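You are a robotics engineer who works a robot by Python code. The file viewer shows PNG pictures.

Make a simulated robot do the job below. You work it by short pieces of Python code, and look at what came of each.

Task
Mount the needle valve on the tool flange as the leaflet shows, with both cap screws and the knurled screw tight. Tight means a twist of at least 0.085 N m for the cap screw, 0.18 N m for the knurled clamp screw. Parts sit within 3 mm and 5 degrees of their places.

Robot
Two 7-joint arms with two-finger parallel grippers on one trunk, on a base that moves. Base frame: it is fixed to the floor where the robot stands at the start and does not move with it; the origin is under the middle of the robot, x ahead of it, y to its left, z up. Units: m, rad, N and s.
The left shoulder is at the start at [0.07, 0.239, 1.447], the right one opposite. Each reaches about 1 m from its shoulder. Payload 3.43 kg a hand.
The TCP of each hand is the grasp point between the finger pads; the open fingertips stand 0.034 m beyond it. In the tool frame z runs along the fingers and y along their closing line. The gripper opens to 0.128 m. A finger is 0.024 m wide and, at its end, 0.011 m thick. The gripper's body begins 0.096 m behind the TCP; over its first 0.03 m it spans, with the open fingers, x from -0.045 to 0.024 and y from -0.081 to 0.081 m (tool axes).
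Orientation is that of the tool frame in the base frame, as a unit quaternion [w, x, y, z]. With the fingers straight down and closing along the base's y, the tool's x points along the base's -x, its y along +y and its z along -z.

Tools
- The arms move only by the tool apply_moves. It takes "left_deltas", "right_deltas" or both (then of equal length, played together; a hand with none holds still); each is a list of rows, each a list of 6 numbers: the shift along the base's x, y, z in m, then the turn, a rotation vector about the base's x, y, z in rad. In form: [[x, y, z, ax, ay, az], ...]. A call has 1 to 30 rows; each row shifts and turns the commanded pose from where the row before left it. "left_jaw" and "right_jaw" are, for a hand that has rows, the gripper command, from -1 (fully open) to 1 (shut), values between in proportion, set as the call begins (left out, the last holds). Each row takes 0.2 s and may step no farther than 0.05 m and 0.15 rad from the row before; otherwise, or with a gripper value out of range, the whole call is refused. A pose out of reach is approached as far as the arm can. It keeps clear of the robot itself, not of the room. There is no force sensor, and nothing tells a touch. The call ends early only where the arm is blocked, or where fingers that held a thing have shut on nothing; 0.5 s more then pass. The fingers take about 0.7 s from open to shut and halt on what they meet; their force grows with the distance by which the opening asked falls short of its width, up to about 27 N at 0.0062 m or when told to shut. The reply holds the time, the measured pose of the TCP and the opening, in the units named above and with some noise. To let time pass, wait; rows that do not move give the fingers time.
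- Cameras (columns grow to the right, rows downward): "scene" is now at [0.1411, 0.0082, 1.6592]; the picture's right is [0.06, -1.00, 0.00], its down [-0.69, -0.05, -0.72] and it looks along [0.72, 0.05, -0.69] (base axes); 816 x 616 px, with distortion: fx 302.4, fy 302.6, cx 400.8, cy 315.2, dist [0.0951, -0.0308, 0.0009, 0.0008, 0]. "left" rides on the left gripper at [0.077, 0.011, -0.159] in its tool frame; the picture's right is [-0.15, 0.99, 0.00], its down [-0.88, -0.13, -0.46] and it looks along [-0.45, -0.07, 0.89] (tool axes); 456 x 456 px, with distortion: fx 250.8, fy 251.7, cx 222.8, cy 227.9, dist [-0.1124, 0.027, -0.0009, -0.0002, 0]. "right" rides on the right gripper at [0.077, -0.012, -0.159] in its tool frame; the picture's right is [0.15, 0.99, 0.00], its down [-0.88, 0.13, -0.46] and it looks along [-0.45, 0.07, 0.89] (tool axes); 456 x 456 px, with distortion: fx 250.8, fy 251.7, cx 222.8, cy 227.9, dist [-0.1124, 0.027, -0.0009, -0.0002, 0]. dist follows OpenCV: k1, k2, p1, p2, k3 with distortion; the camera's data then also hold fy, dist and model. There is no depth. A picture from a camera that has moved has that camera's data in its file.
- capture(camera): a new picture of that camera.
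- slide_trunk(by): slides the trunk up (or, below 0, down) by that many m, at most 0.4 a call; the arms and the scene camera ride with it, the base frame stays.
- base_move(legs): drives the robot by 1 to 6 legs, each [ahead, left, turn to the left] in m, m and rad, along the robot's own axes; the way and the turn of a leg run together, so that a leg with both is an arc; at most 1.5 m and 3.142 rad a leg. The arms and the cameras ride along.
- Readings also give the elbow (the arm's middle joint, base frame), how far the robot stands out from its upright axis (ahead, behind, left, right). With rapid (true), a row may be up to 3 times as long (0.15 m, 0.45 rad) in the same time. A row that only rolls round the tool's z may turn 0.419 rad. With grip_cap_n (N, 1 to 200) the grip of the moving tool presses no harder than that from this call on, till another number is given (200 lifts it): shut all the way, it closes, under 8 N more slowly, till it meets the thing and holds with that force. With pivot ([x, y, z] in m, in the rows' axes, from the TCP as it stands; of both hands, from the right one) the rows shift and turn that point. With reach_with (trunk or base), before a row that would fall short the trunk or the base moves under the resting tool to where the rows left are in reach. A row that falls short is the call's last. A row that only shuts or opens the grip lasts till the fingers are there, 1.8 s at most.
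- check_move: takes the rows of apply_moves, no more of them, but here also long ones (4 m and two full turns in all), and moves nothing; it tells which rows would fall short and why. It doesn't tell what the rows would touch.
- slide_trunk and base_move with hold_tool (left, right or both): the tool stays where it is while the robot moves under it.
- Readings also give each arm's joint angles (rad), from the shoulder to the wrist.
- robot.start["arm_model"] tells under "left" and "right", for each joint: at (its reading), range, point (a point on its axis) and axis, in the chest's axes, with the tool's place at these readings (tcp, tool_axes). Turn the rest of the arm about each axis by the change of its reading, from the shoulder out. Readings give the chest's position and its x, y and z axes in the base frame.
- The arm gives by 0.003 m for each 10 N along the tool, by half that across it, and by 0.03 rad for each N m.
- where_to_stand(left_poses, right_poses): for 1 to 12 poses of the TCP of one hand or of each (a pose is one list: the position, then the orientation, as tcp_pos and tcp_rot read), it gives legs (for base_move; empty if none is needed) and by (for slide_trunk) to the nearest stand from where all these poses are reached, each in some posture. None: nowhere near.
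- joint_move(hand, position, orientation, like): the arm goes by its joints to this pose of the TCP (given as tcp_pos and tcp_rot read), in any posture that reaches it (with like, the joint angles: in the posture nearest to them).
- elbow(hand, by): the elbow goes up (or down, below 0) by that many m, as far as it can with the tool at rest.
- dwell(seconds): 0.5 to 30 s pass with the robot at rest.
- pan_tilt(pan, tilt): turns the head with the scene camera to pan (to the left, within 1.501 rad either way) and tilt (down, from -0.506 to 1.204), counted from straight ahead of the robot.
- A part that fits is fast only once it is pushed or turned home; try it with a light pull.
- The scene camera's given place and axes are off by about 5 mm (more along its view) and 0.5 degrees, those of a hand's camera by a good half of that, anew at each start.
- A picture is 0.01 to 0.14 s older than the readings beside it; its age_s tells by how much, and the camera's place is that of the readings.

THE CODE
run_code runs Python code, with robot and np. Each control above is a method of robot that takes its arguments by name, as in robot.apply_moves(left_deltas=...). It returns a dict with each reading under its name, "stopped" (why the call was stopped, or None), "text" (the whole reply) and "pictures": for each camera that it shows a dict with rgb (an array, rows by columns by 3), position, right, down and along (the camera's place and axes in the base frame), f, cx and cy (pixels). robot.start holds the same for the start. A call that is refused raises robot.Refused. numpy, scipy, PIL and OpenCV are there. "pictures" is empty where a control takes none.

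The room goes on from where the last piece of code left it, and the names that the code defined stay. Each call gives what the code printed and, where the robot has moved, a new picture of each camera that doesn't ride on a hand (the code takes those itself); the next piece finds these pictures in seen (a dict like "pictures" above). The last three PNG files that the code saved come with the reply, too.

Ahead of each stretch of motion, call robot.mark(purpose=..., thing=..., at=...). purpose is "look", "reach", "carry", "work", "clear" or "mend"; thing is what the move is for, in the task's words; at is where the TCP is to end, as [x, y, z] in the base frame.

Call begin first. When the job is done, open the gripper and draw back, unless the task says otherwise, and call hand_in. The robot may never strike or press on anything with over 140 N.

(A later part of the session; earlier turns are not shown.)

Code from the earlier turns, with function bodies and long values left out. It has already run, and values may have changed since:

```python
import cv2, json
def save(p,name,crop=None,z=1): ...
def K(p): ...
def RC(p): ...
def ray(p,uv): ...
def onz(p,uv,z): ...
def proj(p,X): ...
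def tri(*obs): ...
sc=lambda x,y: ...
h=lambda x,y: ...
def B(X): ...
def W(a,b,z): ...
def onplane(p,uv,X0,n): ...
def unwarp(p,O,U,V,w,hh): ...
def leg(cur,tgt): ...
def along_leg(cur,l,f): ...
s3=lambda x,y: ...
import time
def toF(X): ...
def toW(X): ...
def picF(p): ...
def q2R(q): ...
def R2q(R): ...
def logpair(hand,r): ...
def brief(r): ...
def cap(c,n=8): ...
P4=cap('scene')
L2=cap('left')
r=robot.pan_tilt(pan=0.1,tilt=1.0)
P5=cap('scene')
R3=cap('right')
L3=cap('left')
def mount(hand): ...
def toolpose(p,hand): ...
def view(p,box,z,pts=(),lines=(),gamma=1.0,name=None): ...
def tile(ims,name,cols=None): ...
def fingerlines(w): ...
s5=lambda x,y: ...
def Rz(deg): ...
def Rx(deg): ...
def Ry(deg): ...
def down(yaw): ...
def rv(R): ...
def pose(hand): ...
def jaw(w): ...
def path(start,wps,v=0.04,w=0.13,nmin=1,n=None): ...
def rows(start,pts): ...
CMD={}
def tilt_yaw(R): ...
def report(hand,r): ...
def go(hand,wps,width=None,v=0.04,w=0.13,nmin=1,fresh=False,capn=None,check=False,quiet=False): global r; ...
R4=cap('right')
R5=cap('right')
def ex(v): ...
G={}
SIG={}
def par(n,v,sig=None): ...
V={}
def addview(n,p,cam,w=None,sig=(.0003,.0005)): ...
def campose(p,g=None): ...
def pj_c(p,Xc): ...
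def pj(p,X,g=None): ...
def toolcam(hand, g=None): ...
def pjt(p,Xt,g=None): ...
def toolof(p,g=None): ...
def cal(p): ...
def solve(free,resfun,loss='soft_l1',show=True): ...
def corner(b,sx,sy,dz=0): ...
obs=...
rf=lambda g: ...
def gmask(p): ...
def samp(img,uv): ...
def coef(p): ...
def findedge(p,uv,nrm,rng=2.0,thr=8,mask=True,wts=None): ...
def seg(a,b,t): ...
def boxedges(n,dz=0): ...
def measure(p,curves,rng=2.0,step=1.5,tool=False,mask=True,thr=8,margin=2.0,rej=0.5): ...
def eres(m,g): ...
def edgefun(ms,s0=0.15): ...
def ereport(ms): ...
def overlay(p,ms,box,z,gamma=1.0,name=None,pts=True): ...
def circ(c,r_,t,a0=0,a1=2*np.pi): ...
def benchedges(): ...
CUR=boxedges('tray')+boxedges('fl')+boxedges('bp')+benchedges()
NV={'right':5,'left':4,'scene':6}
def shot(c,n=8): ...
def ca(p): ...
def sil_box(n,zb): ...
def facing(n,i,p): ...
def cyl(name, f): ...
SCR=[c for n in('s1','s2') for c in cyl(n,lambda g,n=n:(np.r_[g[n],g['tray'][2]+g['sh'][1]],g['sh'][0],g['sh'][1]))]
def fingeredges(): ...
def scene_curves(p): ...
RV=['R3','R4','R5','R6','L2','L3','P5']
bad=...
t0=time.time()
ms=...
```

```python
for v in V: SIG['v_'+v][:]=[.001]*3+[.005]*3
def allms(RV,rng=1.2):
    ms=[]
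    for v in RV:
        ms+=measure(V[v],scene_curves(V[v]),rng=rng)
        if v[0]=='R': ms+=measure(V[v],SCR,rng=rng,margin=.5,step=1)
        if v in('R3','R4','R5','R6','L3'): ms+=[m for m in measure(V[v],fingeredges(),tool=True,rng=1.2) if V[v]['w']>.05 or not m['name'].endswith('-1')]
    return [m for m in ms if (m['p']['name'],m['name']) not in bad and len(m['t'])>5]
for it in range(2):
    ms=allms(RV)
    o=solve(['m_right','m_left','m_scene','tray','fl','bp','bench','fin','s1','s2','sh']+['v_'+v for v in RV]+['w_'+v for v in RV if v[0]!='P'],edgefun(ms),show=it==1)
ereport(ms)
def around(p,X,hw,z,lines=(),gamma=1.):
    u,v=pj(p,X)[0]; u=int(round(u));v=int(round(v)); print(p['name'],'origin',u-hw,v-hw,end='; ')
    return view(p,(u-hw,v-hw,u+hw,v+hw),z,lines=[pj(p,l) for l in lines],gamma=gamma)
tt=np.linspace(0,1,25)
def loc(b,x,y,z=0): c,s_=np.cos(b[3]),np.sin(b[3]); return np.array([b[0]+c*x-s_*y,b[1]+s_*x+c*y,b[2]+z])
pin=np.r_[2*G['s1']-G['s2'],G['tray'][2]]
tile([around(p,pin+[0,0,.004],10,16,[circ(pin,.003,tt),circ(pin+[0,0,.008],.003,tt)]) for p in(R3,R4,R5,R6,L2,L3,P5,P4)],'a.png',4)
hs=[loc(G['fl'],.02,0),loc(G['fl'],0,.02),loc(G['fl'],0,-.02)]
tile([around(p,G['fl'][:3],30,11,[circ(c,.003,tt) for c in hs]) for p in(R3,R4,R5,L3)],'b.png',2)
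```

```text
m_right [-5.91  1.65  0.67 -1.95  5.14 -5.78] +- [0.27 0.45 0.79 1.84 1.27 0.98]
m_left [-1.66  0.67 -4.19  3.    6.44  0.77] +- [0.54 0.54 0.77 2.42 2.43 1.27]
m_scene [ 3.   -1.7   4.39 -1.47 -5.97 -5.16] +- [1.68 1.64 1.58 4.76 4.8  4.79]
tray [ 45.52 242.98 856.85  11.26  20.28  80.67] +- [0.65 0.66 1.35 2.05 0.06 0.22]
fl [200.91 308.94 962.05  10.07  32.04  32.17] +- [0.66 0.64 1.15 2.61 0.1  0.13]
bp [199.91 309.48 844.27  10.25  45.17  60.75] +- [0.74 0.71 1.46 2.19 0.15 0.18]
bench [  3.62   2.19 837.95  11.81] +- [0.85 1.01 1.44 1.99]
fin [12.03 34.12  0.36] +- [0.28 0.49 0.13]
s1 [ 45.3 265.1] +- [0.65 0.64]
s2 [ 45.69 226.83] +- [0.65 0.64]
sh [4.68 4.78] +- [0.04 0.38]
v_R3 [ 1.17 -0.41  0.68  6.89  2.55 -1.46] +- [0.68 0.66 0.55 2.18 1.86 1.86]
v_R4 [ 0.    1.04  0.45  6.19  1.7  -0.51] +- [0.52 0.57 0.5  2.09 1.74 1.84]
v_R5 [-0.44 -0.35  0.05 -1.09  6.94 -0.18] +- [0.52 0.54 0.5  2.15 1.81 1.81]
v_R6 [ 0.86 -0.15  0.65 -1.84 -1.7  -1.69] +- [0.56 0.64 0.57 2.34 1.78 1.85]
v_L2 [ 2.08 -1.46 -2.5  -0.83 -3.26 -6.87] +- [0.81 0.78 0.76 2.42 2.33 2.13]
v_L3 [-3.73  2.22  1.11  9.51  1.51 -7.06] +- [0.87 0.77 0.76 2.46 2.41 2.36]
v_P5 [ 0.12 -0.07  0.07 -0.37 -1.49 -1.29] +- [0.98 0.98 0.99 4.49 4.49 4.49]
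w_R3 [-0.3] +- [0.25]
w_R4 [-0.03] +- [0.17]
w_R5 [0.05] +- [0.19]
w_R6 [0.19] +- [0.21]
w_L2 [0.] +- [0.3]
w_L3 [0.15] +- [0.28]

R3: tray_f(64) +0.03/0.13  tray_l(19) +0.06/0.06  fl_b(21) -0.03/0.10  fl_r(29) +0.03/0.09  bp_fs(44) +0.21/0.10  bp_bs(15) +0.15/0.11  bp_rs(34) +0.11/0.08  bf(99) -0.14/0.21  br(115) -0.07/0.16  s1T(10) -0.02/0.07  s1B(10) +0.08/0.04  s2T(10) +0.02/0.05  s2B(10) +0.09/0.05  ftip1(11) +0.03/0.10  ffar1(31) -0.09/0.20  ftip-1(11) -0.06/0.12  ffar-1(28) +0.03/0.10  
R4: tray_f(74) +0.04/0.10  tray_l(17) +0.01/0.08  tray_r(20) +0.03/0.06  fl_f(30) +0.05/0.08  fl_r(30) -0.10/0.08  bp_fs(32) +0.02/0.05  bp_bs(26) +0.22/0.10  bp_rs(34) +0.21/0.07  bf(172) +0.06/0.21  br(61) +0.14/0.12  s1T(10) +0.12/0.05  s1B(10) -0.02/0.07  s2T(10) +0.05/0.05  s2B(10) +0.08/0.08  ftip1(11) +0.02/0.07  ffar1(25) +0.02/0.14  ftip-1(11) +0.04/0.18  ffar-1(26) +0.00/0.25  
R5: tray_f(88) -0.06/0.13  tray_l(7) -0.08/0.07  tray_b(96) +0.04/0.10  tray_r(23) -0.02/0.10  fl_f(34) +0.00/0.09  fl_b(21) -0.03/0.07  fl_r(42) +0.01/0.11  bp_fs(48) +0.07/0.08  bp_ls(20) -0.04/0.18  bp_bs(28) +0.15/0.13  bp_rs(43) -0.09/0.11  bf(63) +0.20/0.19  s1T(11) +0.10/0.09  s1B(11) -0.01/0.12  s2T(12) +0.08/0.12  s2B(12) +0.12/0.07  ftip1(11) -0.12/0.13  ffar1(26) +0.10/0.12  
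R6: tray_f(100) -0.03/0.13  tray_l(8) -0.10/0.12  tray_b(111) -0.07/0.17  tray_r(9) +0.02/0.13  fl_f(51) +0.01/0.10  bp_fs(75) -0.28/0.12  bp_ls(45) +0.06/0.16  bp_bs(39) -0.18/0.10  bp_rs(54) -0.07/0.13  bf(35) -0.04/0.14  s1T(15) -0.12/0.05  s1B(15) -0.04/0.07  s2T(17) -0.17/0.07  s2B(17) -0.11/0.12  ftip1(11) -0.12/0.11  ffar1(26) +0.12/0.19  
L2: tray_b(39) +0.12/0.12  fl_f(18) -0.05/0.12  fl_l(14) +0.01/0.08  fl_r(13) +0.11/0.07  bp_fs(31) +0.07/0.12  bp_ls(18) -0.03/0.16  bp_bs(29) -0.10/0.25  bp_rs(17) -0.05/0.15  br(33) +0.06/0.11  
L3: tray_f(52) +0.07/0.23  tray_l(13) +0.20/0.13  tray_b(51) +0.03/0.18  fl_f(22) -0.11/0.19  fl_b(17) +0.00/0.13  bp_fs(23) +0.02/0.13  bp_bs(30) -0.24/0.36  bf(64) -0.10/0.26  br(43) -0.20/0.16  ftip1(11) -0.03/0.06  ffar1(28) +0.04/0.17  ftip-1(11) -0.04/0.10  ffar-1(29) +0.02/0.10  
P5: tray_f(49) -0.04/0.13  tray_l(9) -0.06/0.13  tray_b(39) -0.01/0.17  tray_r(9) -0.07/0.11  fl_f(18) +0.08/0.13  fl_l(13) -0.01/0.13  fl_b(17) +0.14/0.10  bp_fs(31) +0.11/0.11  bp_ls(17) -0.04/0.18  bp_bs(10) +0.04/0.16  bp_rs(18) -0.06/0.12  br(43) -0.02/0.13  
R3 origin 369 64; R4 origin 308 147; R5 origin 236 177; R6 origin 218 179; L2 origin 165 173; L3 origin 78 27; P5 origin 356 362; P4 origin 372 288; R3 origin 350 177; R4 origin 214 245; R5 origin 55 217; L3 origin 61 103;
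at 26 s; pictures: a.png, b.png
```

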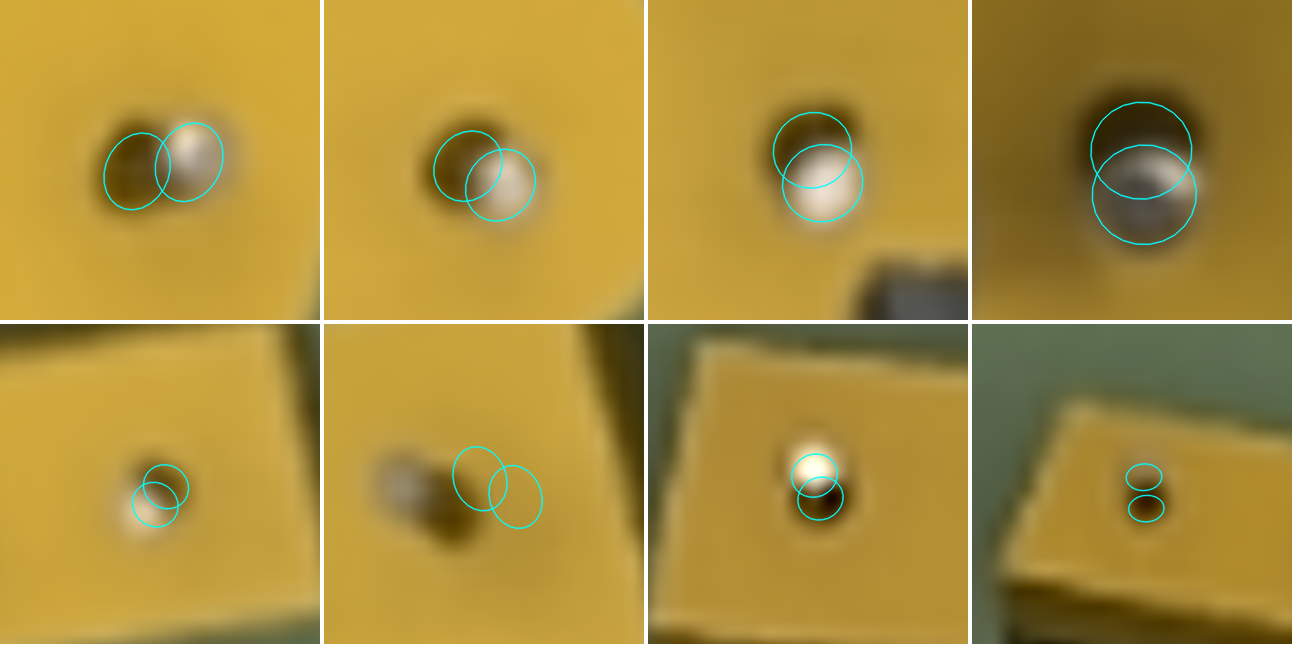

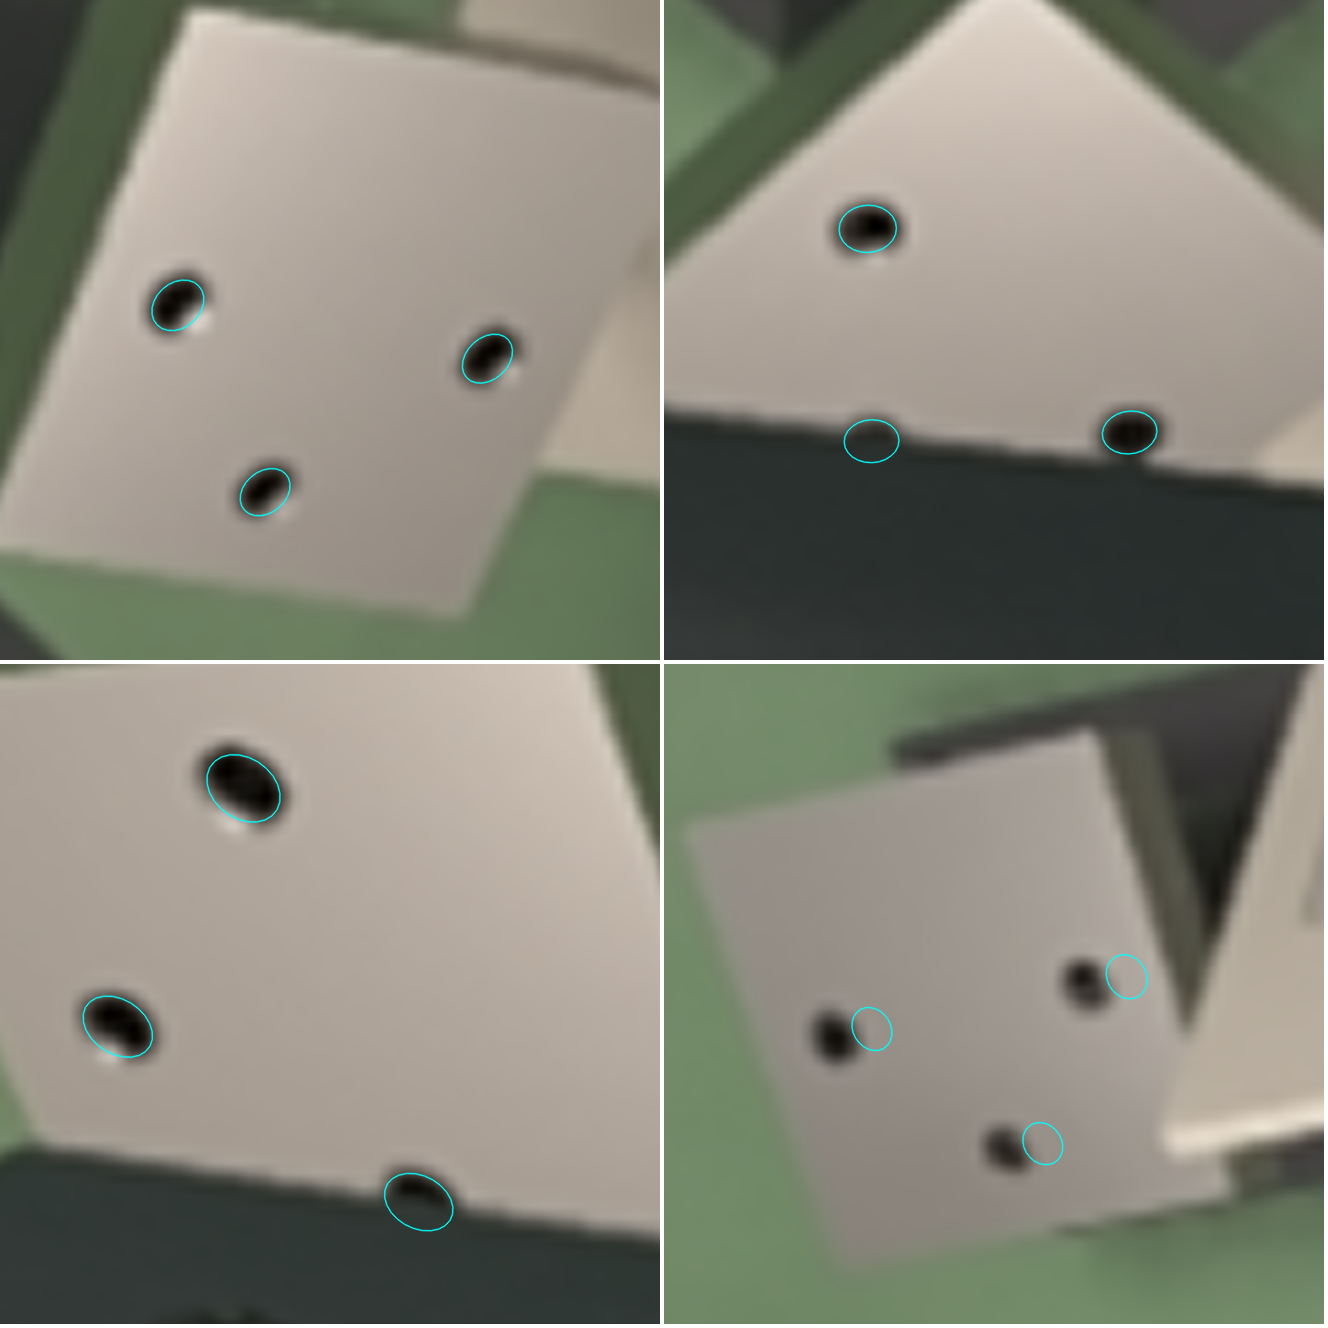

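```python
for v in V: SIG['v_'+v][:]=[.0007]*3+[.003]*3; G['v_'+v][:]=0
obs+=[('R6','bp',1,-1,h(41,200)),('R6','tray',1,-1,h(459,13)),('R6','fl',-1,-1,h(22,345))]
o=solve(['m_left']+['v_'+v for v in RV],rf,show=False)
FREE=['m_right','m_left','m_scene','tray','fl','bp','bench','fin','s1','s2','sh']
bad|={('L3','tray_l')}
for it in range(4):
    ms=allms(RV,2.0 if it<2 else 1.2); ef=edgefun(ms)
    o=solve(FREE+['v_'+v for v in RV]+['w_'+v for v in RV if v[0]!='P'],lambda g:np.r_[ef(g),rf(g)*.5],show=it==3)
ereport(ms)
pin=np.r_[2*G['s1']-G['s2'],G['tray'][2]]; print(pin)
tile([around(p,pin+[0,0,.004],10,16,[circ(pin,.003,tt),circ(pin+[0,0,.009],.003,tt)]) for p in(R3,R4,R5,R6,L2,L3,P5,P4)],'a.png',4)
overlay(L3,ms,(0,0,330,300),3.5,name='b.png');overlay(R6,ms,(0,0,330,300),3.5,name='c.png');
```

```text
m_right [-5.45  1.55 -0.43 -1.37  3.04 -4.24] +- [0.24 0.41 0.75 1.46 1.15 0.92]
m_left [-0.41 -0.32 -4.67 -1.07  0.71  2.94] +- [0.45 0.49 0.75 1.99 2.01 1.11]
m_scene [ 1.12 -2.34  7.93  0.27 -1.37 -4.87] +- [1.45 1.43 1.28 3.37 3.41 3.23]
tray [ 46.94 241.14 861.31   5.08  20.01  79.67] +- [0.49 0.51 1.12 1.55 0.05 0.18]
fl [200.87 306.25 965.14   5.18  31.89  31.94] +- [0.48 0.46 0.93 2.07 0.07 0.11]
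bp [200.77 306.62 847.52   5.26  44.99  60.32] +- [0.55 0.55 1.14 1.66 0.12 0.13]
bench [  3.9    2.57 841.33   5.56] +- [0.66 0.76 1.16 1.49]
fin [11.78 34.16  0.52] +- [0.27 0.49 0.13]
s1 [ 46.84 263.09] +- [0.49 0.5 ]
s2 [ 47.01 225.27] +- [0.49 0.49]
sh [4.65 4.41] +- [0.04 0.37]
v_R3 [ 0.81 -1.22  0.1   2.93 -0.27  1.29] +- [0.51 0.49 0.42 1.63 1.44 1.3 ]
v_R4 [-0.27  0.4   0.32  3.06 -2.32  1.05] +- [0.39 0.43 0.37 1.56 1.32 1.26]
v_R5 [-0.61 -0.3  -0.18  0.62  2.2   1.02] +- [0.4  0.41 0.36 1.59 1.38 1.25]
v_R6 [ 0.16 -0.32 -0.28  0.46 -4.47 -0.05] +- [0.43 0.47 0.4  1.73 1.37 1.28]
v_L2 [-0.11 -0.18  0.04 -1.74 -1.08 -4.06] +- [0.58 0.57 0.58 1.78 1.71 1.55]
v_L3 [ 0.27  0.48 -0.59  1.78 -1.39 -2.99] +- [0.59 0.54 0.57 1.87 1.82 1.6 ]
v_P5 [ 0.02 -0.05  0.06  0.02 -0.12 -0.44] +- [0.69 0.69 0.7  2.88 2.88 2.88]
w_R3 [-0.03] +- [0.24]
w_R4 [0.02] +- [0.16]
w_R5 [-0.05] +- [0.19]
w_R6 [0.06] +- [0.2]
w_L2 [-0.] +- [0.3]
w_L3 [0.09] +- [0.27]

R3: tray_f(63) -0.01/0.12  tray_l(19) +0.08/0.06  fl_b(21) +0.04/0.10  fl_r(29) +0.03/0.08  bp_fs(44) +0.25/0.10  bp_bs(14) +0.03/0.11  bp_rs(34) -0.01/0.08  bf(97) -0.09/0.19  br(115) -0.11/0.16  s1T(10) -0.01/0.09  s1B(10) +0.02/0.04  s2T(10) +0.04/0.05  s2B(10) +0.03/0.05  ftip1(11) +0.04/0.09  ffar1(30) -0.12/0.11  ftip-1(11) -0.04/0.11  ffar-1(28) -0.04/0.11  
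R4: tray_f(74) +0.01/0.10  tray_l(17) +0.05/0.07  tray_r(20) +0.06/0.06  fl_f(30) +0.03/0.08  fl_r(30) -0.04/0.07  bp_fs(32) +0.06/0.05  bp_bs(26) +0.15/0.09  bp_rs(34) +0.11/0.07  bf(174) +0.06/0.19  br(64) +0.07/0.13  s1T(10) +0.11/0.06  s1B(10) -0.03/0.09  s2T(10) +0.06/0.06  s2B(10) +0.07/0.09  ftip1(11) +0.05/0.10  ffar1(25) +0.03/0.13  ftip-1(11) +0.06/0.16  ffar-1(26) +0.02/0.25  
R5: tray_f(87) -0.04/0.12  tray_l(7) -0.04/0.07  tray_b(95) +0.06/0.09  tray_r(23) -0.01/0.10  fl_f(34) -0.00/0.08  fl_b(21) -0.04/0.07  fl_r(42) +0.01/0.11  bp_fs(48) +0.07/0.08  bp_ls(20) -0.03/0.18  bp_bs(28) +0.17/0.12  bp_rs(43) -0.05/0.11  bf(64) +0.16/0.18  s1T(11) +0.09/0.08  s1B(11) -0.01/0.13  s2T(12) +0.07/0.10  s2B(12) +0.14/0.07  ftip1(11) -0.14/0.12  ffar1(26) +0.10/0.12  
R6: tray_f(100) -0.03/0.12  tray_l(9) -0.12/0.12  tray_b(111) -0.04/0.14  tray_r(9) -0.02/0.15  fl_f(50) -0.03/0.08  bp_fs(75) -0.26/0.11  bp_ls(45) +0.10/0.16  bp_bs(38) -0.21/0.09  bp_rs(55) +0.03/0.14  bf(36) -0.05/0.11  s1T(16) -0.12/0.06  s1B(15) -0.02/0.08  s2T(17) -0.15/0.06  s2B(17) -0.09/0.12  ftip1(11) -0.14/0.10  ffar1(26) +0.12/0.17  
L2: tray_b(39) -0.02/0.13  fl_f(18) -0.07/0.12  fl_l(15) +0.05/0.09  fl_r(13) +0.06/0.08  bp_fs(31) +0.02/0.11  bp_ls(18) -0.05/0.16  bp_bs(29) -0.04/0.25  bp_rs(17) +0.01/0.16  br(33) +0.03/0.11  
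L3: tray_f(53) +0.11/0.11  tray_b(51) +0.07/0.11  tray_r(8) +0.10/0.22  fl_f(22) +0.04/0.13  fl_b(14) -0.01/0.15  fl_r(21) +0.02/0.07  bp_fs(24) -0.02/0.09  bp_bs(32) -0.07/0.43  bf(63) -0.07/0.08  br(42) +0.03/0.27  ftip1(11) -0.03/0.06  ffar1(20) +0.04/0.06  ftip-1(10) -0.04/0.10  ffar-1(29) +0.02/0.11  
P5: tray_f(48) +0.01/0.13  tray_l(9) +0.02/0.13  tray_b(39) -0.02/0.17  tray_r(9) -0.05/0.12  fl_f(18) +0.04/0.13  fl_l(13) -0.02/0.13  fl_b(17) +0.10/0.12  bp_fs(31) +0.04/0.10  bp_ls(18) -0.09/0.21  bp_bs(10) +0.06/0.15  bp_rs(18) -0.08/0.12  br(44) -0.01/0.15  
[0.0467 0.3009 0.8613]
R3 origin 369 64; R4 origin 308 147; R5 origin 236 177; R6 origin 218 179; L2 origin 164 174; L3 origin 74 28; P5 origin 356 362; P4 origin 373 287;
at 26 s; pictures: a.png, b.png, c.png
```

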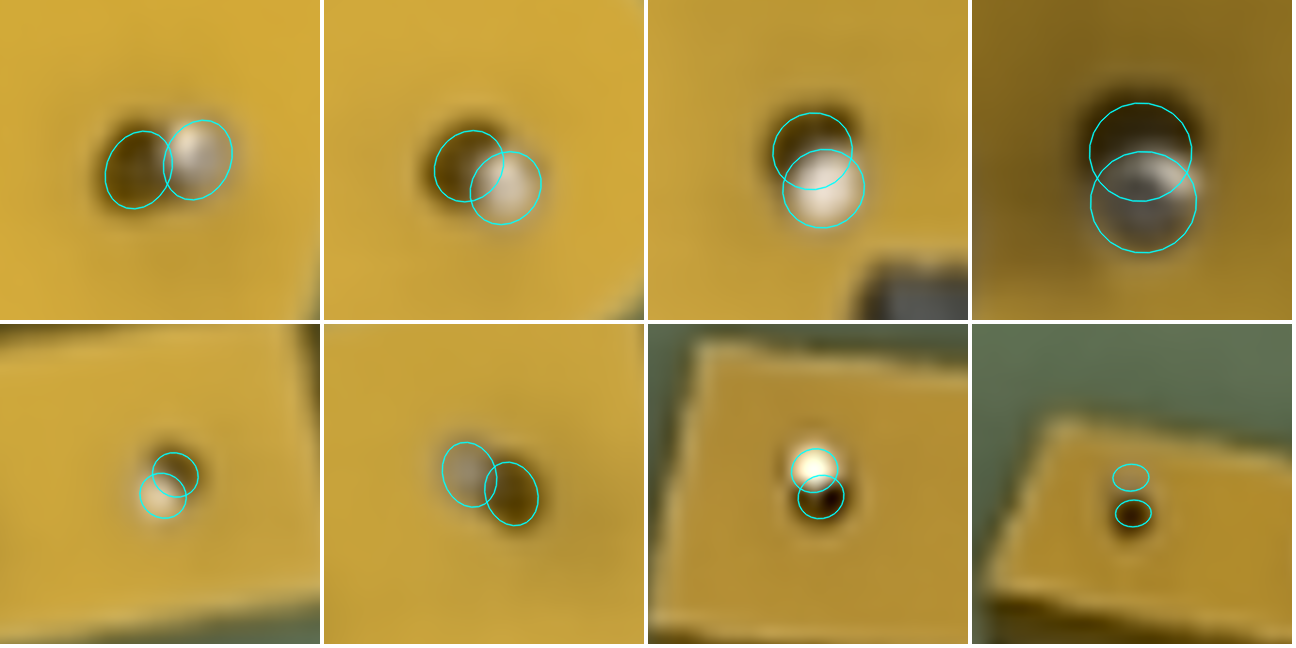

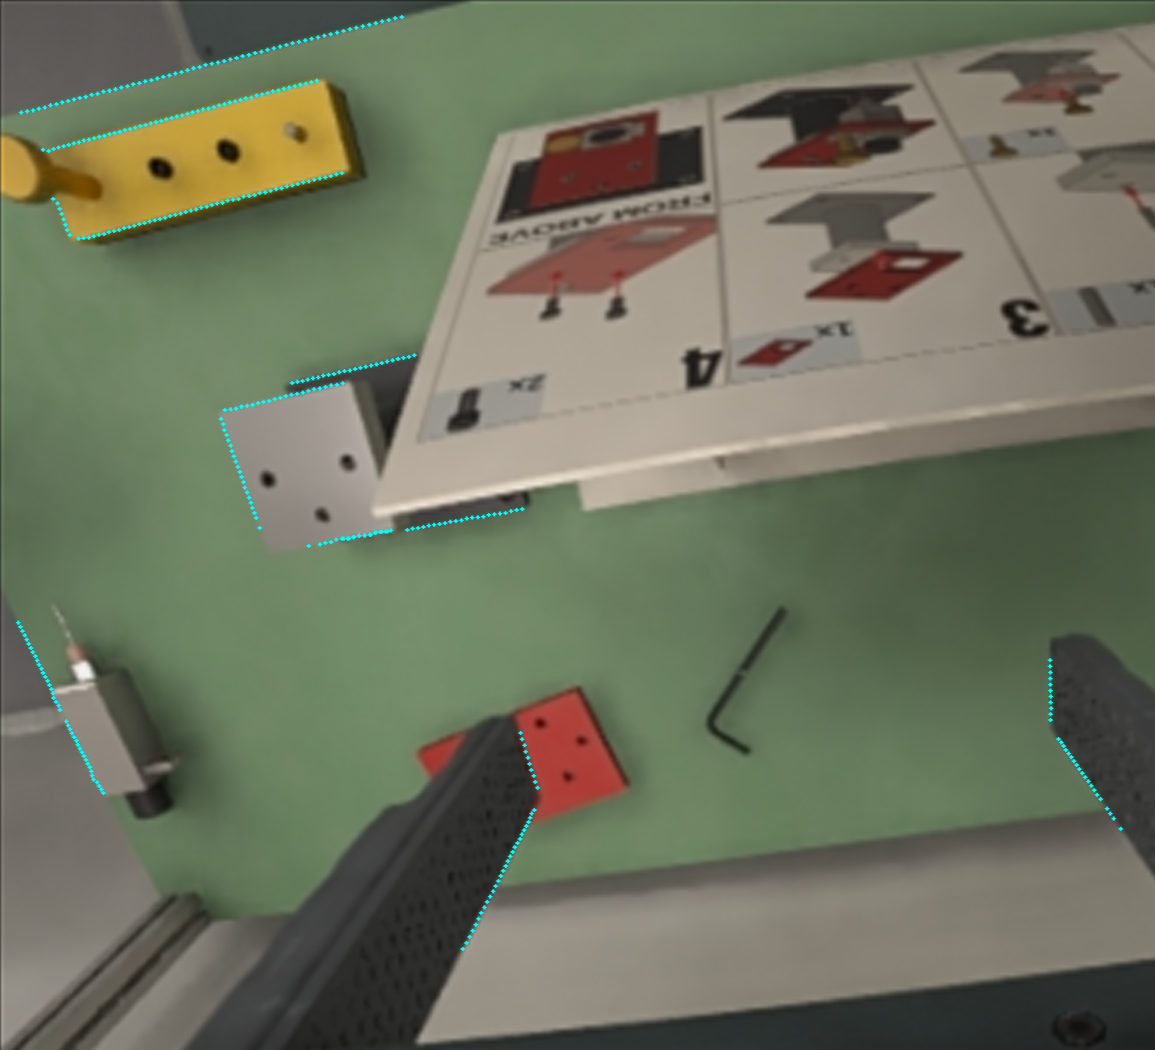

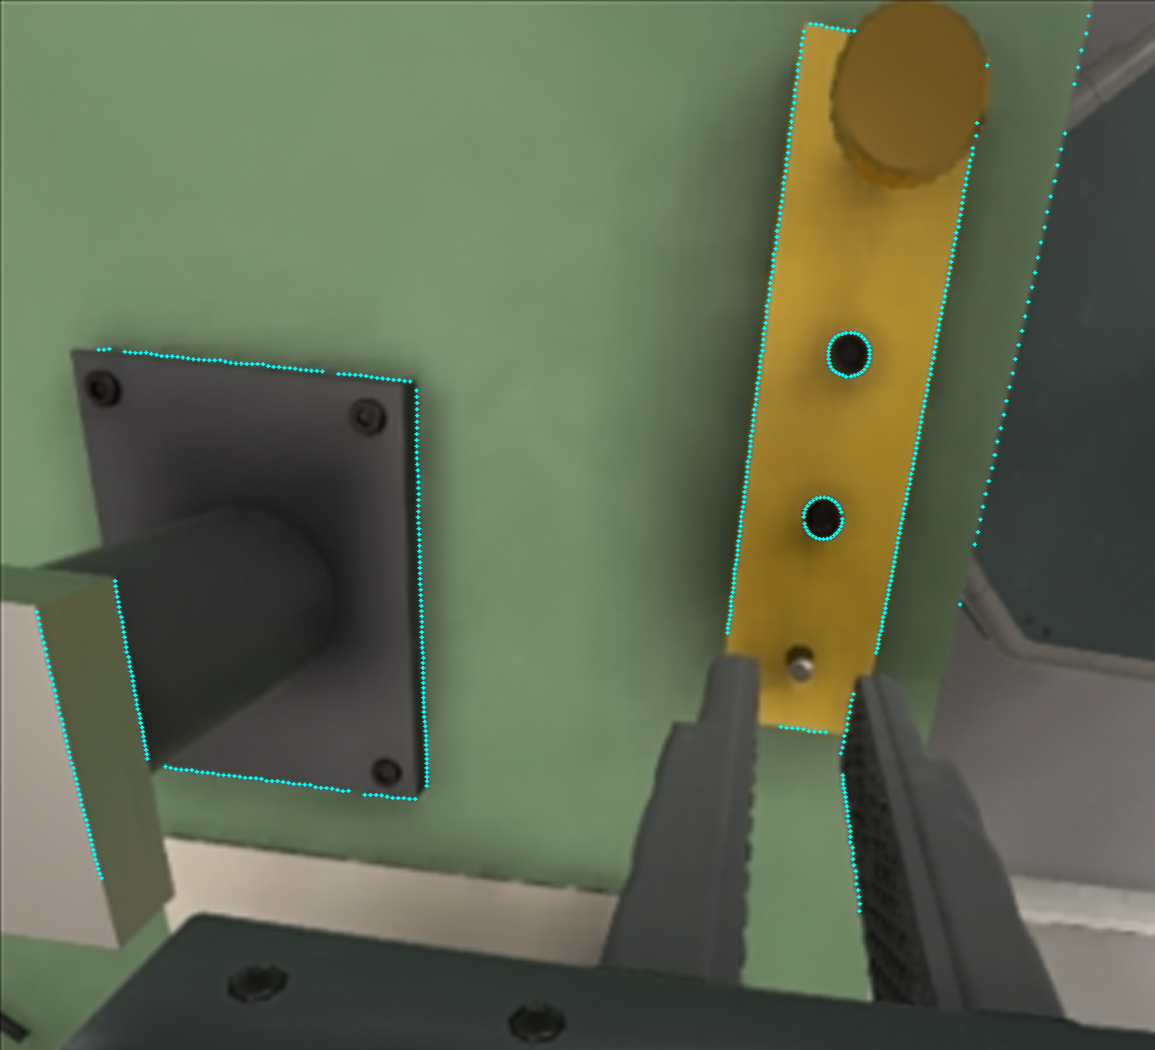

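```python
def occl(p,extra=()):
    m=gmask(p); return m
def hullmask(p,X,d=2):
    H,Wd=p['img'].shape[:2]; m=np.zeros((H,Wd),np.uint8); o,R=campose(p); Xc=(X-o)@R; k=(Xc[:,2]>.02)&(np.hypot(Xc[:,0],Xc[:,1])<1.8*Xc[:,2])
    if k.sum()>2: cv2.fillConvexPoly(m,cv2.convexHull(pj(p,X[k]).round().astype(np.int32)),1)
    return cv2.dilate(m,np.ones((2*d+1,2*d+1),np.uint8))
def boxpts(b,z0,z1): return np.concatenate([seg(corner(b,*a,z),corner(b,*c,z),np.linspace(0,1,8)) for a,c in(((-1,-1),(-1,1)),((1,-1),(1,1)),((-1,-1),(1,-1)),((-1,1),(1,1))) for z in(z0,z1)])
def cylpts(c,r_,hh): return np.r_[circ(c,r_,tt),circ(np.array(c)-[0,0,hh],r_,tt)]
gg=np.stack(np.meshgrid(np.linspace(0,1,12),np.linspace(0,1,12)),-1).reshape(-1,2)
OCC={'flange':(lambda:boxpts(G['fl'],0,-.02),('bp','bf','br','tray','pl0')),'pillar':(lambda:cylpts(G['fl'][:3]-[0,0,.02],.024,.098),('bp','bf','br','tray')),
 'leaf':(lambda:np.array([.06,.394,.84])+gg[:,:1]*[.153,0,.265]+gg[:,1:]*[0,.43,0],('bp','fl','tray')),
 'kn':(lambda:cylpts([.047,.187,.914],.014,.056),('tray','bf','s1','s2')),'valve':(lambda:boxpts(np.array([.33,.045,.875,0,.075,.03]),0,-.035),('br',))}
def dropocc(p,ms):
    for on,(f,who) in OCC.items():
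        mk=None
        for m in ms:
            if m['tool'] or not m['name'].startswith(who): continue
            if mk is None: mk=hullmask(p,f())
            k=mk[m['e'][:,1].round().astype(int),m['e'][:,0].round().astype(int)]==0
            for a in('t','e','n'): m[a]=m[a][k]
    return [m for m in ms if len(m['t'])>5 and (p['name'],m['name']) not in bad]
R3['w']=.1282
for v in V:
    if 'w_'+v in SIG: SIG['w_'+v][:]=.0001
def allms(RV,rng=1.2):
    ms=[]
    for v in RV:
        m_=measure(V[v],scene_curves(V[v]),rng=rng)
        if v[0]=='R': m_+=measure(V[v],SCR,rng=rng,margin=.5,step=1)
        if v in('R3','R4','R5','R6','L3'): m_+=[m for m in measure(V[v],fingeredges(),tool=True,rng=1.2) if V[v]['w']>.05 or not m['name'].endswith('-1')]
        ms+=dropocc(V[v],m_)
    return ms
def ties(g):
    return np.r_[(g['bp'][:2]-g['fl'][:2])/5e-5,(np.array([g['tray'][3],g['bp'][3],g['bench'][3]])-g['fl'][3])/3e-4,
      (np.r_[g['tray'][4:],g['fl'][4:],g['bp'][4:]]-[.02,.08,.032,.032,.045,.06])/1e-4]
for it in range(2):
    ms=allms(RV); ef=edgefun(ms)
    o=solve(FREE+['v_'+v for v in RV]+['w_'+v for v in RV if v[0]!='P'],lambda g:np.r_[ef(g),ties(g)],show=it==1)
ereport(ms)
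pin=np.r_[2*G['s1']-G['s2'],G['tray'][2]]; T,Rm=toolof(R6); print(pin,T,tilt_yaw(Rm),Rm.T@(pin-T))
for v in('R4','R5','R6'): print(v,toolof(V[v])[0],tilt_yaw(toolof(V[v])[1]),toolpose(V[v],'right')[0],tilt_yaw(toolpose(V[v],'right')[1]))
```

```text
m_right [-5.52  1.47 -0.96 -1.73  3.36 -4.65] +- [0.24 0.39 0.56 1.39 1.12 0.92]
m_left [-0.31 -0.19 -4.7  -0.09  0.17  3.12] +- [0.45 0.47 0.54 1.88 2.   1.14]
m_scene [ 0.55 -0.86  6.3   2.09 -0.17 -6.13] +- [1.38 1.43 1.05 3.35 3.29 3.24]
tray [ 46.62 240.74 860.76   6.43  20.08  79.9 ] +- [0.44 0.42 0.74 1.53 0.03 0.08]
fl [200.71 306.24 965.19   6.42  31.99  32.01] +- [0.44 0.44 0.7  1.52 0.05 0.07]
bp [200.71 306.25 848.13   6.41  45.03  60.08] +- [0.44 0.44 0.78 1.54 0.07 0.06]
bench [  3.52   1.2  840.43   6.4 ] +- [0.64 0.55 0.82 1.52]
fin [11.72 34.15  0.57] +- [0.27 0.49 0.07]
s1 [ 46.49 262.75] +- [0.44 0.42]
s2 [ 46.71 224.82] +- [0.45 0.41]
sh [4.65 4.52] +- [0.04 0.37]
v_R3 [ 0.69 -1.04 -0.31  2.65 -1.44  0.11] +- [0.48 0.49 0.39 1.54 1.3  1.27]
v_R4 [-0.05  0.11 -0.02  2.75 -3.34 -0.24] +- [0.39 0.43 0.36 1.55 1.15 1.24]
v_R5 [ 0.09 -0.24 -0.12  1.96  0.9  -0.08] +- [0.39 0.4  0.34 1.46 1.28 1.26]
v_R6 [-0.77 -0.66 -0.11  0.06  1.29  0.82] +- [0.39 0.45 0.36 1.67 1.37 1.31]
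v_L2 [ 0.37 -0.05  0.01 -1.72 -2.06 -4.34] +- [0.57 0.58 0.51 1.75 1.65 1.57]
v_L3 [-0.05  0.42 -0.22  1.85 -0.82 -3.64] +- [0.61 0.54 0.55 1.82 1.79 1.86]
v_P5 [ 0.01 -0.02  0.05  0.19 -0.02 -0.55] +- [0.69 0.69 0.7  2.88 2.88 2.88]
w_R3 [-0.03] +- [0.09]
w_R4 [0.08] +- [0.07]
w_R5 [-0.05] +- [0.08]
w_R6 [0.01] +- [0.08]
w_L2 [0.] +- [0.1]
w_L3 [-0.] +- [0.1]

R3: tray_f(56) -0.01/0.09  tray_l(19) +0.05/0.06  fl_b(21) +0.07/0.10  fl_r(29) +0.05/0.08  bp_fs(43) +0.21/0.11  bp_bs(11) -0.01/0.10  bp_rs(34) -0.03/0.08  bf(97) -0.10/0.19  br(99) -0.08/0.16  s1T(10) -0.00/0.08  s1B(10) +0.03/0.04  s2T(10) +0.03/0.04  s2B(10) +0.04/0.05  ftip1(11) +0.05/0.10  ffar1(30) -0.10/0.11  ftip-1(11) -0.03/0.14  ffar-1(28) -0.00/0.11  
R4: tray_f(65) +0.02/0.06  tray_l(17) +0.06/0.07  tray_r(20) +0.05/0.06  fl_f(30) +0.02/0.08  fl_r(30) -0.05/0.07  bp_fs(32) -0.02/0.05  bp_bs(23) +0.04/0.09  bp_rs(34) +0.08/0.07  bf(174) +0.04/0.19  br(44) +0.06/0.09  s1T(10) +0.11/0.06  s1B(10) -0.02/0.08  s2T(10) +0.05/0.05  s2B(10) +0.08/0.08  ftip1(11) +0.07/0.11  ffar1(25) +0.05/0.13  ftip-1(11) +0.04/0.16  ffar-1(25) -0.01/0.24  
R5: tray_f(74) -0.02/0.11  tray_l(7) -0.06/0.07  tray_b(95) +0.04/0.10  tray_r(23) +0.01/0.10  fl_f(34) +0.00/0.08  fl_b(21) -0.03/0.07  fl_r(42) -0.01/0.12  bp_fs(48) -0.07/0.09  bp_ls(17) +0.09/0.15  bp_bs(24) -0.03/0.10  bp_rs(43) +0.02/0.11  bf(64) +0.09/0.19  s1T(11) +0.09/0.08  s1B(11) -0.01/0.13  s2T(12) +0.06/0.09  s2B(12) +0.14/0.07  ftip1(11) -0.16/0.12  ffar1(26) +0.08/0.12  
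R6: tray_f(89) -0.04/0.09  tray_l(9) -0.08/0.12  tray_b(111) -0.01/0.12  tray_r(7) -0.05/0.14  fl_f(50) +0.01/0.09  bp_fs(74) -0.04/0.11  bp_ls(42) -0.05/0.18  bp_bs(31) +0.03/0.10  bp_rs(56) -0.04/0.15  bf(37) +0.04/0.12  s1T(15) -0.12/0.06  s1B(15) -0.02/0.08  s2T(17) -0.12/0.06  s2B(17) -0.12/0.12  ftip1(11) -0.14/0.10  ffar1(26) +0.12/0.17  
L2: tray_b(33) -0.01/0.11  fl_f(18) -0.05/0.12  fl_l(14) -0.01/0.08  fl_r(14) +0.07/0.07  bp_fs(30) -0.02/0.10  bp_ls(18) +0.05/0.17  bp_bs(10) -0.08/0.19  bp_rs(14) -0.00/0.16  br(33) +0.03/0.10  
L3: tray_f(44) +0.11/0.06  tray_b(51) +0.02/0.12  fl_f(23) -0.06/0.12  fl_b(14) -0.09/0.15  fl_r(21) -0.00/0.08  bp_fs(20) +0.03/0.08  bp_bs(19) +0.06/0.12  bf(64) -0.08/0.08  ftip1(11) -0.04/0.06  ffar1(28) +0.04/0.06  ftip-1(10) -0.04/0.06  ffar-1(29) +0.03/0.13  
P5: tray_f(45) -0.00/0.13  tray_l(9) -0.02/0.13  tray_b(34) -0.00/0.15  tray_r(9) -0.05/0.11  fl_f(18) +0.08/0.13  fl_l(13) -0.02/0.13  fl_b(17) +0.08/0.12  bp_fs(31) -0.08/0.10  bp_ls(14) +0.03/0.17  bp_bs(8) -0.11/0.12  bp_rs(18) +0.01/0.13  br(42) -0.02/0.14  
[0.0463 0.3007 0.8608] [0.0462 0.3035 0.926 ] (array([-0.2324, -0.0561]), np.float64(89.72089274153365)) [ 0.0027 -0.0003  0.0653]
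R4 [0.1384 0.2194 1.0392] (array([-0.1128, -0.1602]), np.float64(34.67076794775312)) [0.1383 0.2201 1.0395] (array([-0.1061,  0.0656]), np.float64(34.755709830794615))
R5 [0.0681 0.2826 0.9914] (array([-0.305 , -0.2591]), np.float64(74.7513605584326)) [0.0684 0.2833 0.9917] (array([-0.2315, -0.1528]), np.float64(74.73305614841564))
R6 [0.0462 0.3035 0.926 ] (array([-0.2324, -0.0561]), np.float64(89.72089274153365)) [0.0456 0.3041 0.9263] (array([-0.1303, -0.0358]), np.float64(89.73846103812468))
at 26 s; pictures: none, as the robot has not moved
```

```python
EXTRA=[]
def locate(p,curves=None,show=True,rngs=(2.5,1.5,1.2),init=None):
    if init is not None: G['v_'+p['name']]=G['v_'+init['name']].copy()
    SIG['v_'+p['name']][:]=[.0008]*3+[.003]*3
    for rng in rngs:
        ms=measure(p,curves(p) if curves else scene_curves(p),rng=rng)
        for f in EXTRA: ms+=f(p,rng)
        ms=dropocc(p,ms)
        for k in range(3):
            o=solve(['v_'+p['name']],edgefun(ms),show=False)
            for m in ms: m['w']=1/np.sqrt(1+np.mean(eres(m,G)**2)/.3**2)
    p['ms']=ms
    if p['cam']=='scene':
        if show: ereport(ms)
        return
    T,Rm=toolof(p); cov=np.linalg.inv(o.jac.T@o.jac); n='v_'+p['name']; J=[]
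    tip=lambda g:(lambda a:a[0]+a[1][:,2]*.034)(toolof(p,g))
    for i in range(6):
        g=dict(G); g[n]=G[n]+np.eye(6)[i]*1e-5; J.append((tip(g)-tip(G))/1e-5)
    J=np.array(J).T
    if show:
        ereport(ms); print('v',np.round(G[n]*1e3,2))
    ty=tilt_yaw(Rm)
    print(p['name'],'tcp',np.round(T*1e3,2),'tip',np.round(tip(G)*1e3,2),'+-',np.round(np.sqrt(np.diag(J@cov@J.T))*1e3,2),'tilt',np.round(ty[0],2),'yaw',round(ty[1],2),'vs cmd',np.round((T-p['cmd'][0])*1e3,2) if p.get('cmd') else None)
    return T,Rm
def corr(p,Tt,Rt,rot=True):
    T,Rm=toolof(p); c=p['cmd']; return np.array(Tt)+(c[0]-T), (c[1]@Rm.T@Rt if rot else c[1])
locate(R6)
go('right',[corr(R6,[pin[0],pin[1],G['tray'][2]+.0358],down(90.37))],v=.015); shot('right'); T,Rm=locate(R7); print(Rm.T@(pin-T))
view(R7,(190,160,270,240),12,name='b.png',gamma=.8,lines=[pj(R7,circ(pin,.003,tt)),pj(R7,circ(pin+[0,0,.009],.003,tt))]);
```

```text
R6: tray_f(88) -0.01/0.09  tray_l(9) -0.08/0.12  tray_b(111) -0.03/0.12  tray_r(8) -0.04/0.14  fl_f(50) -0.00/0.09  bp_fs(74) -0.03/0.11  bp_ls(41) -0.04/0.16  bp_bs(31) +0.04/0.10  bp_rs(56) -0.05/0.15  bf(37) +0.06/0.12  
v [-0.76 -0.65 -0.14  0.1   1.36  0.73]
R6 tcp [ 46.22 303.45 926.03] tip [ 46.08 303.41 892.04] +- [0.05 0.1  0.07] tilt [-0.23 -0.06] yaw 89.73 vs cmd [-1.78 -1.55  1.03]
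right t=27.4 stop=None T=[0.0458 0.3009 0.896 ] err_mm=[-2.27 -1.36  0.43] rot_mrad=[-0.7  0.2 -0.2] w=0.0216 q=[1.728, -0.157, -2.133, 2.014, 1.449, -0.979, 0.588] elb=[0.17 0.05 1.33]
shot R7

R7: tray_f(88) -0.03/0.09  tray_l(9) -0.11/0.09  tray_b(112) -0.04/0.11  bp_fs(82) -0.03/0.12  bp_ls(46) -0.02/0.23  bp_bs(11) +0.02/0.10  bp_rs(62) -0.09/0.19  bf(34) +0.02/0.10  
v [-0.34  0.17 -1.12  0.1   1.83  2.54]
R7 tcp [ 45.88 300.38 896.86] tip [ 45.91 300.35 862.86] +- [0.05 0.11 0.17] tilt [ 0.06 -0.04] yaw 90.54 vs cmd [-2.17 -1.86  1.33]
[-0.0003 -0.0004  0.0361]
at 27 s; pictures: scene, b.png
```

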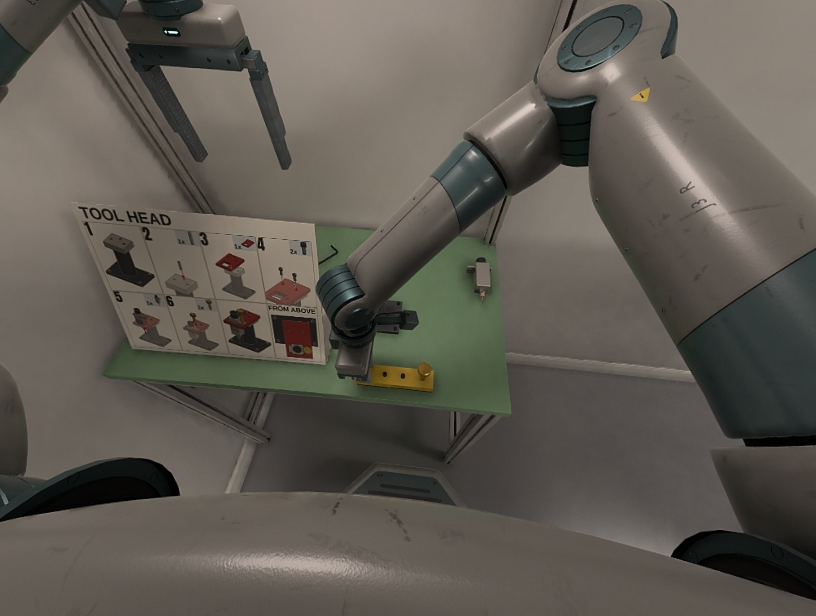

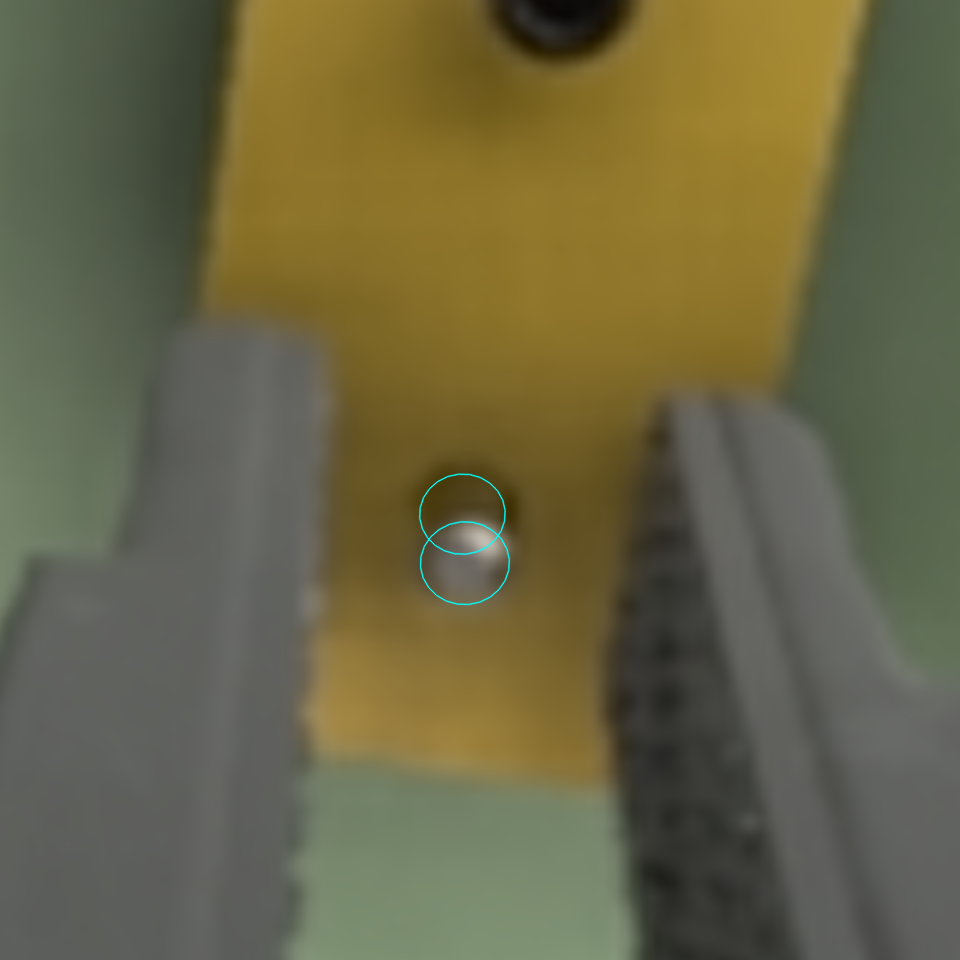

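```python
go('right',[corr(R7,[pin[0],pin[1],G['tray'][2]+.0356],down(90.37),rot=False)],width=0); shot('right'); T,Rm=locate(R8); print(Rm.T@(pin-T))
view(R8,(190,160,270,240),12,name='b.png',gamma=.7,lines=[pj(R8,circ(pin,.003,tt)),pj(R8,circ(pin+[0,0,.009],.003,tt))]);
```

```text
right t=27.9 stop=None T=[0.0468 0.3017 0.8964] err_mm=[-1.67 -0.87  1.36] rot_mrad=[-1.6  2.5 -0.2] w=0.0044 q=[1.726, -0.157, -2.131, 2.011, 1.452, -0.983, 0.585] elb=[0.17 0.05 1.32]
shot R8

R8: tray_f(94) -0.01/0.11  tray_b(123) -0.03/0.11  bp_fs(82) -0.03/0.10  bp_ls(45) -0.05/0.23  bp_bs(9) +0.00/0.11  bp_rs(62) -0.03/0.16  bf(34) +0.00/0.10  
v [ 0.96 -0.29 -0.5   1.16  0.73  1.22]
R8 tcp [ 45.96 300.71 896.46] tip [ 45.97 300.62 862.46] +- [0.06 0.14 0.17] tilt [ 0.02 -0.15] yaw 90.58 vs cmd [-2.47 -1.83  1.43]
[-0.0001 -0.0003  0.0357]
at 28 s; pictures: scene, b.png
```

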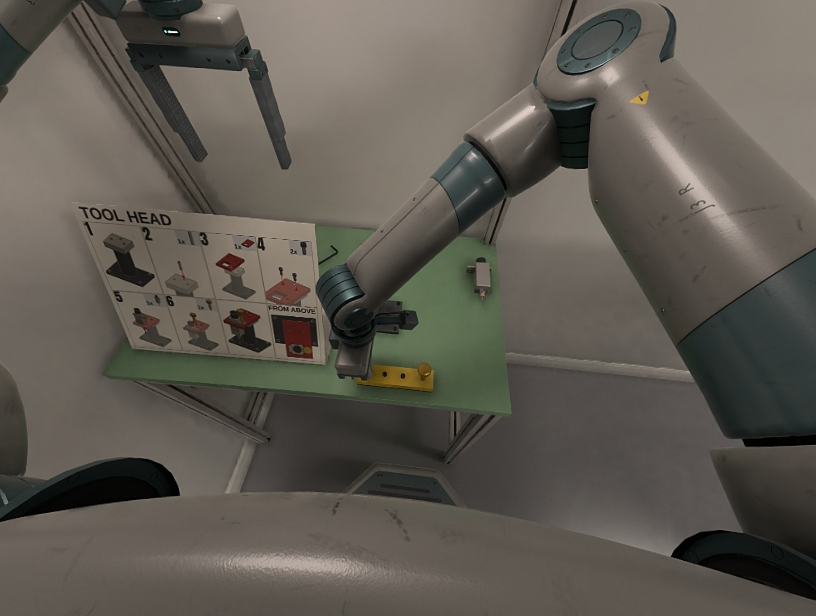

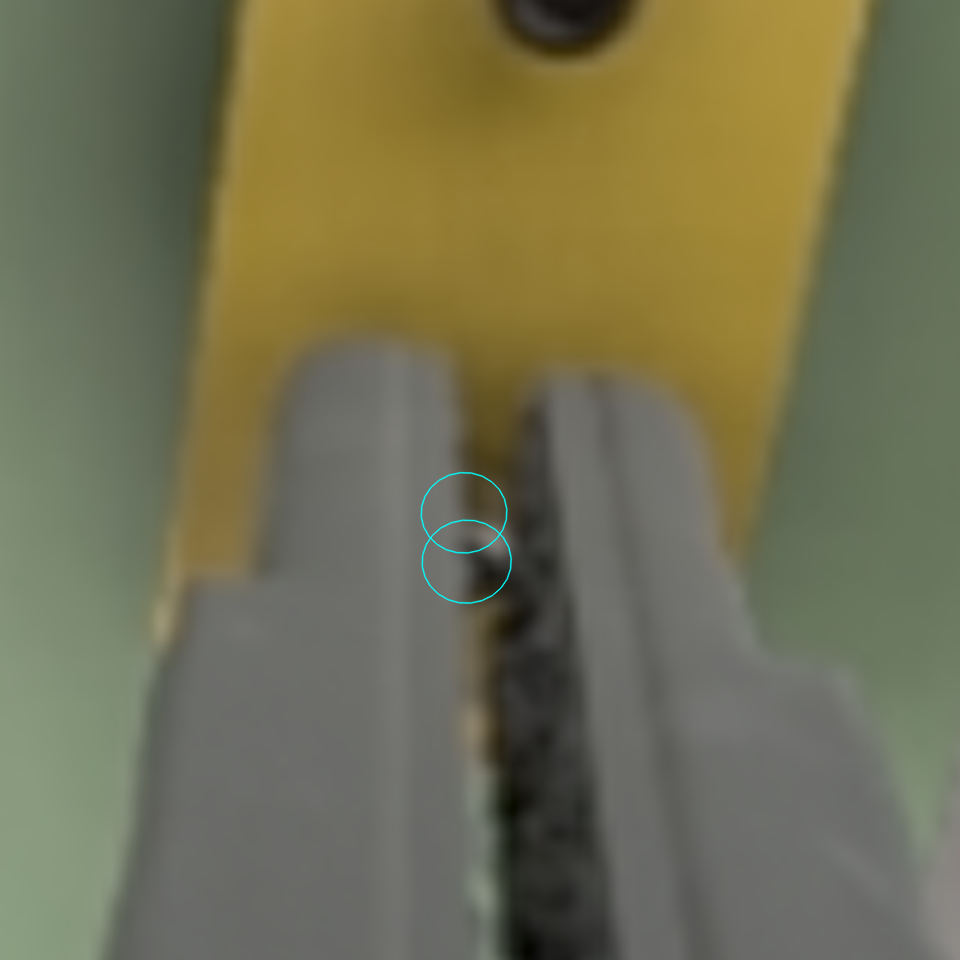

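```python
hole=loc(G['fl'],.02,0); print(hole)
robot.mark(purpose="carry",thing="dowel pin",at=list(toW(hole+[0,0,.036])))
c=CMD['right'][0]
go('right',[(c+[0,0,.035],None),([0.075,0.304,1.01],None),([0.14,0.306,1.042],None)],v=.03); shot('right'); locate(R9); shot('left'); shot('scene')
save(R9,'a.png',z=2); save(L5,'b.png',z=2); view(R9,(190,160,270,240),10,name='c.png',gamma=.7);
```

```text
[0.2207 0.3064 0.9652]
right t=30.1 stop=None T=[0.1397 0.3051 1.0427] err_mm=[-0.26 -0.93  0.73] rot_mrad=[-0.6  0.1 -2.4] w=0.0044 q=[1.918, -0.01, -1.923, 1.857, 1.822, -1.147, 0.175] elb=[ 0.16 -0.01  1.41]
shot R9

R9: tray_f(64) -0.02/0.09  tray_l(15) +0.16/0.10  tray_r(14) +0.09/0.19  fl_l(38) +0.01/0.12  fl_b(39) +0.01/0.14  bp_fs(42) +0.29/0.13  bp_bs(18) +0.04/0.18  bp_rs(42) +0.05/0.19  bf(89) -0.11/0.09  
v [ 0.45 -0.21  0.49 -0.99  3.93 -1.23]
R9 tcp [ 138.8   304.86 1042.21] tip [ 138.83  304.86 1008.21] +- [0.17 0.19 0.21] tilt [0.05 0.  ] yaw 90.65 vs cmd [-1.2  -1.14  0.21]
shot L5
shot P7
at 30 s; pictures: scene, a.png, b.png, c.png
```

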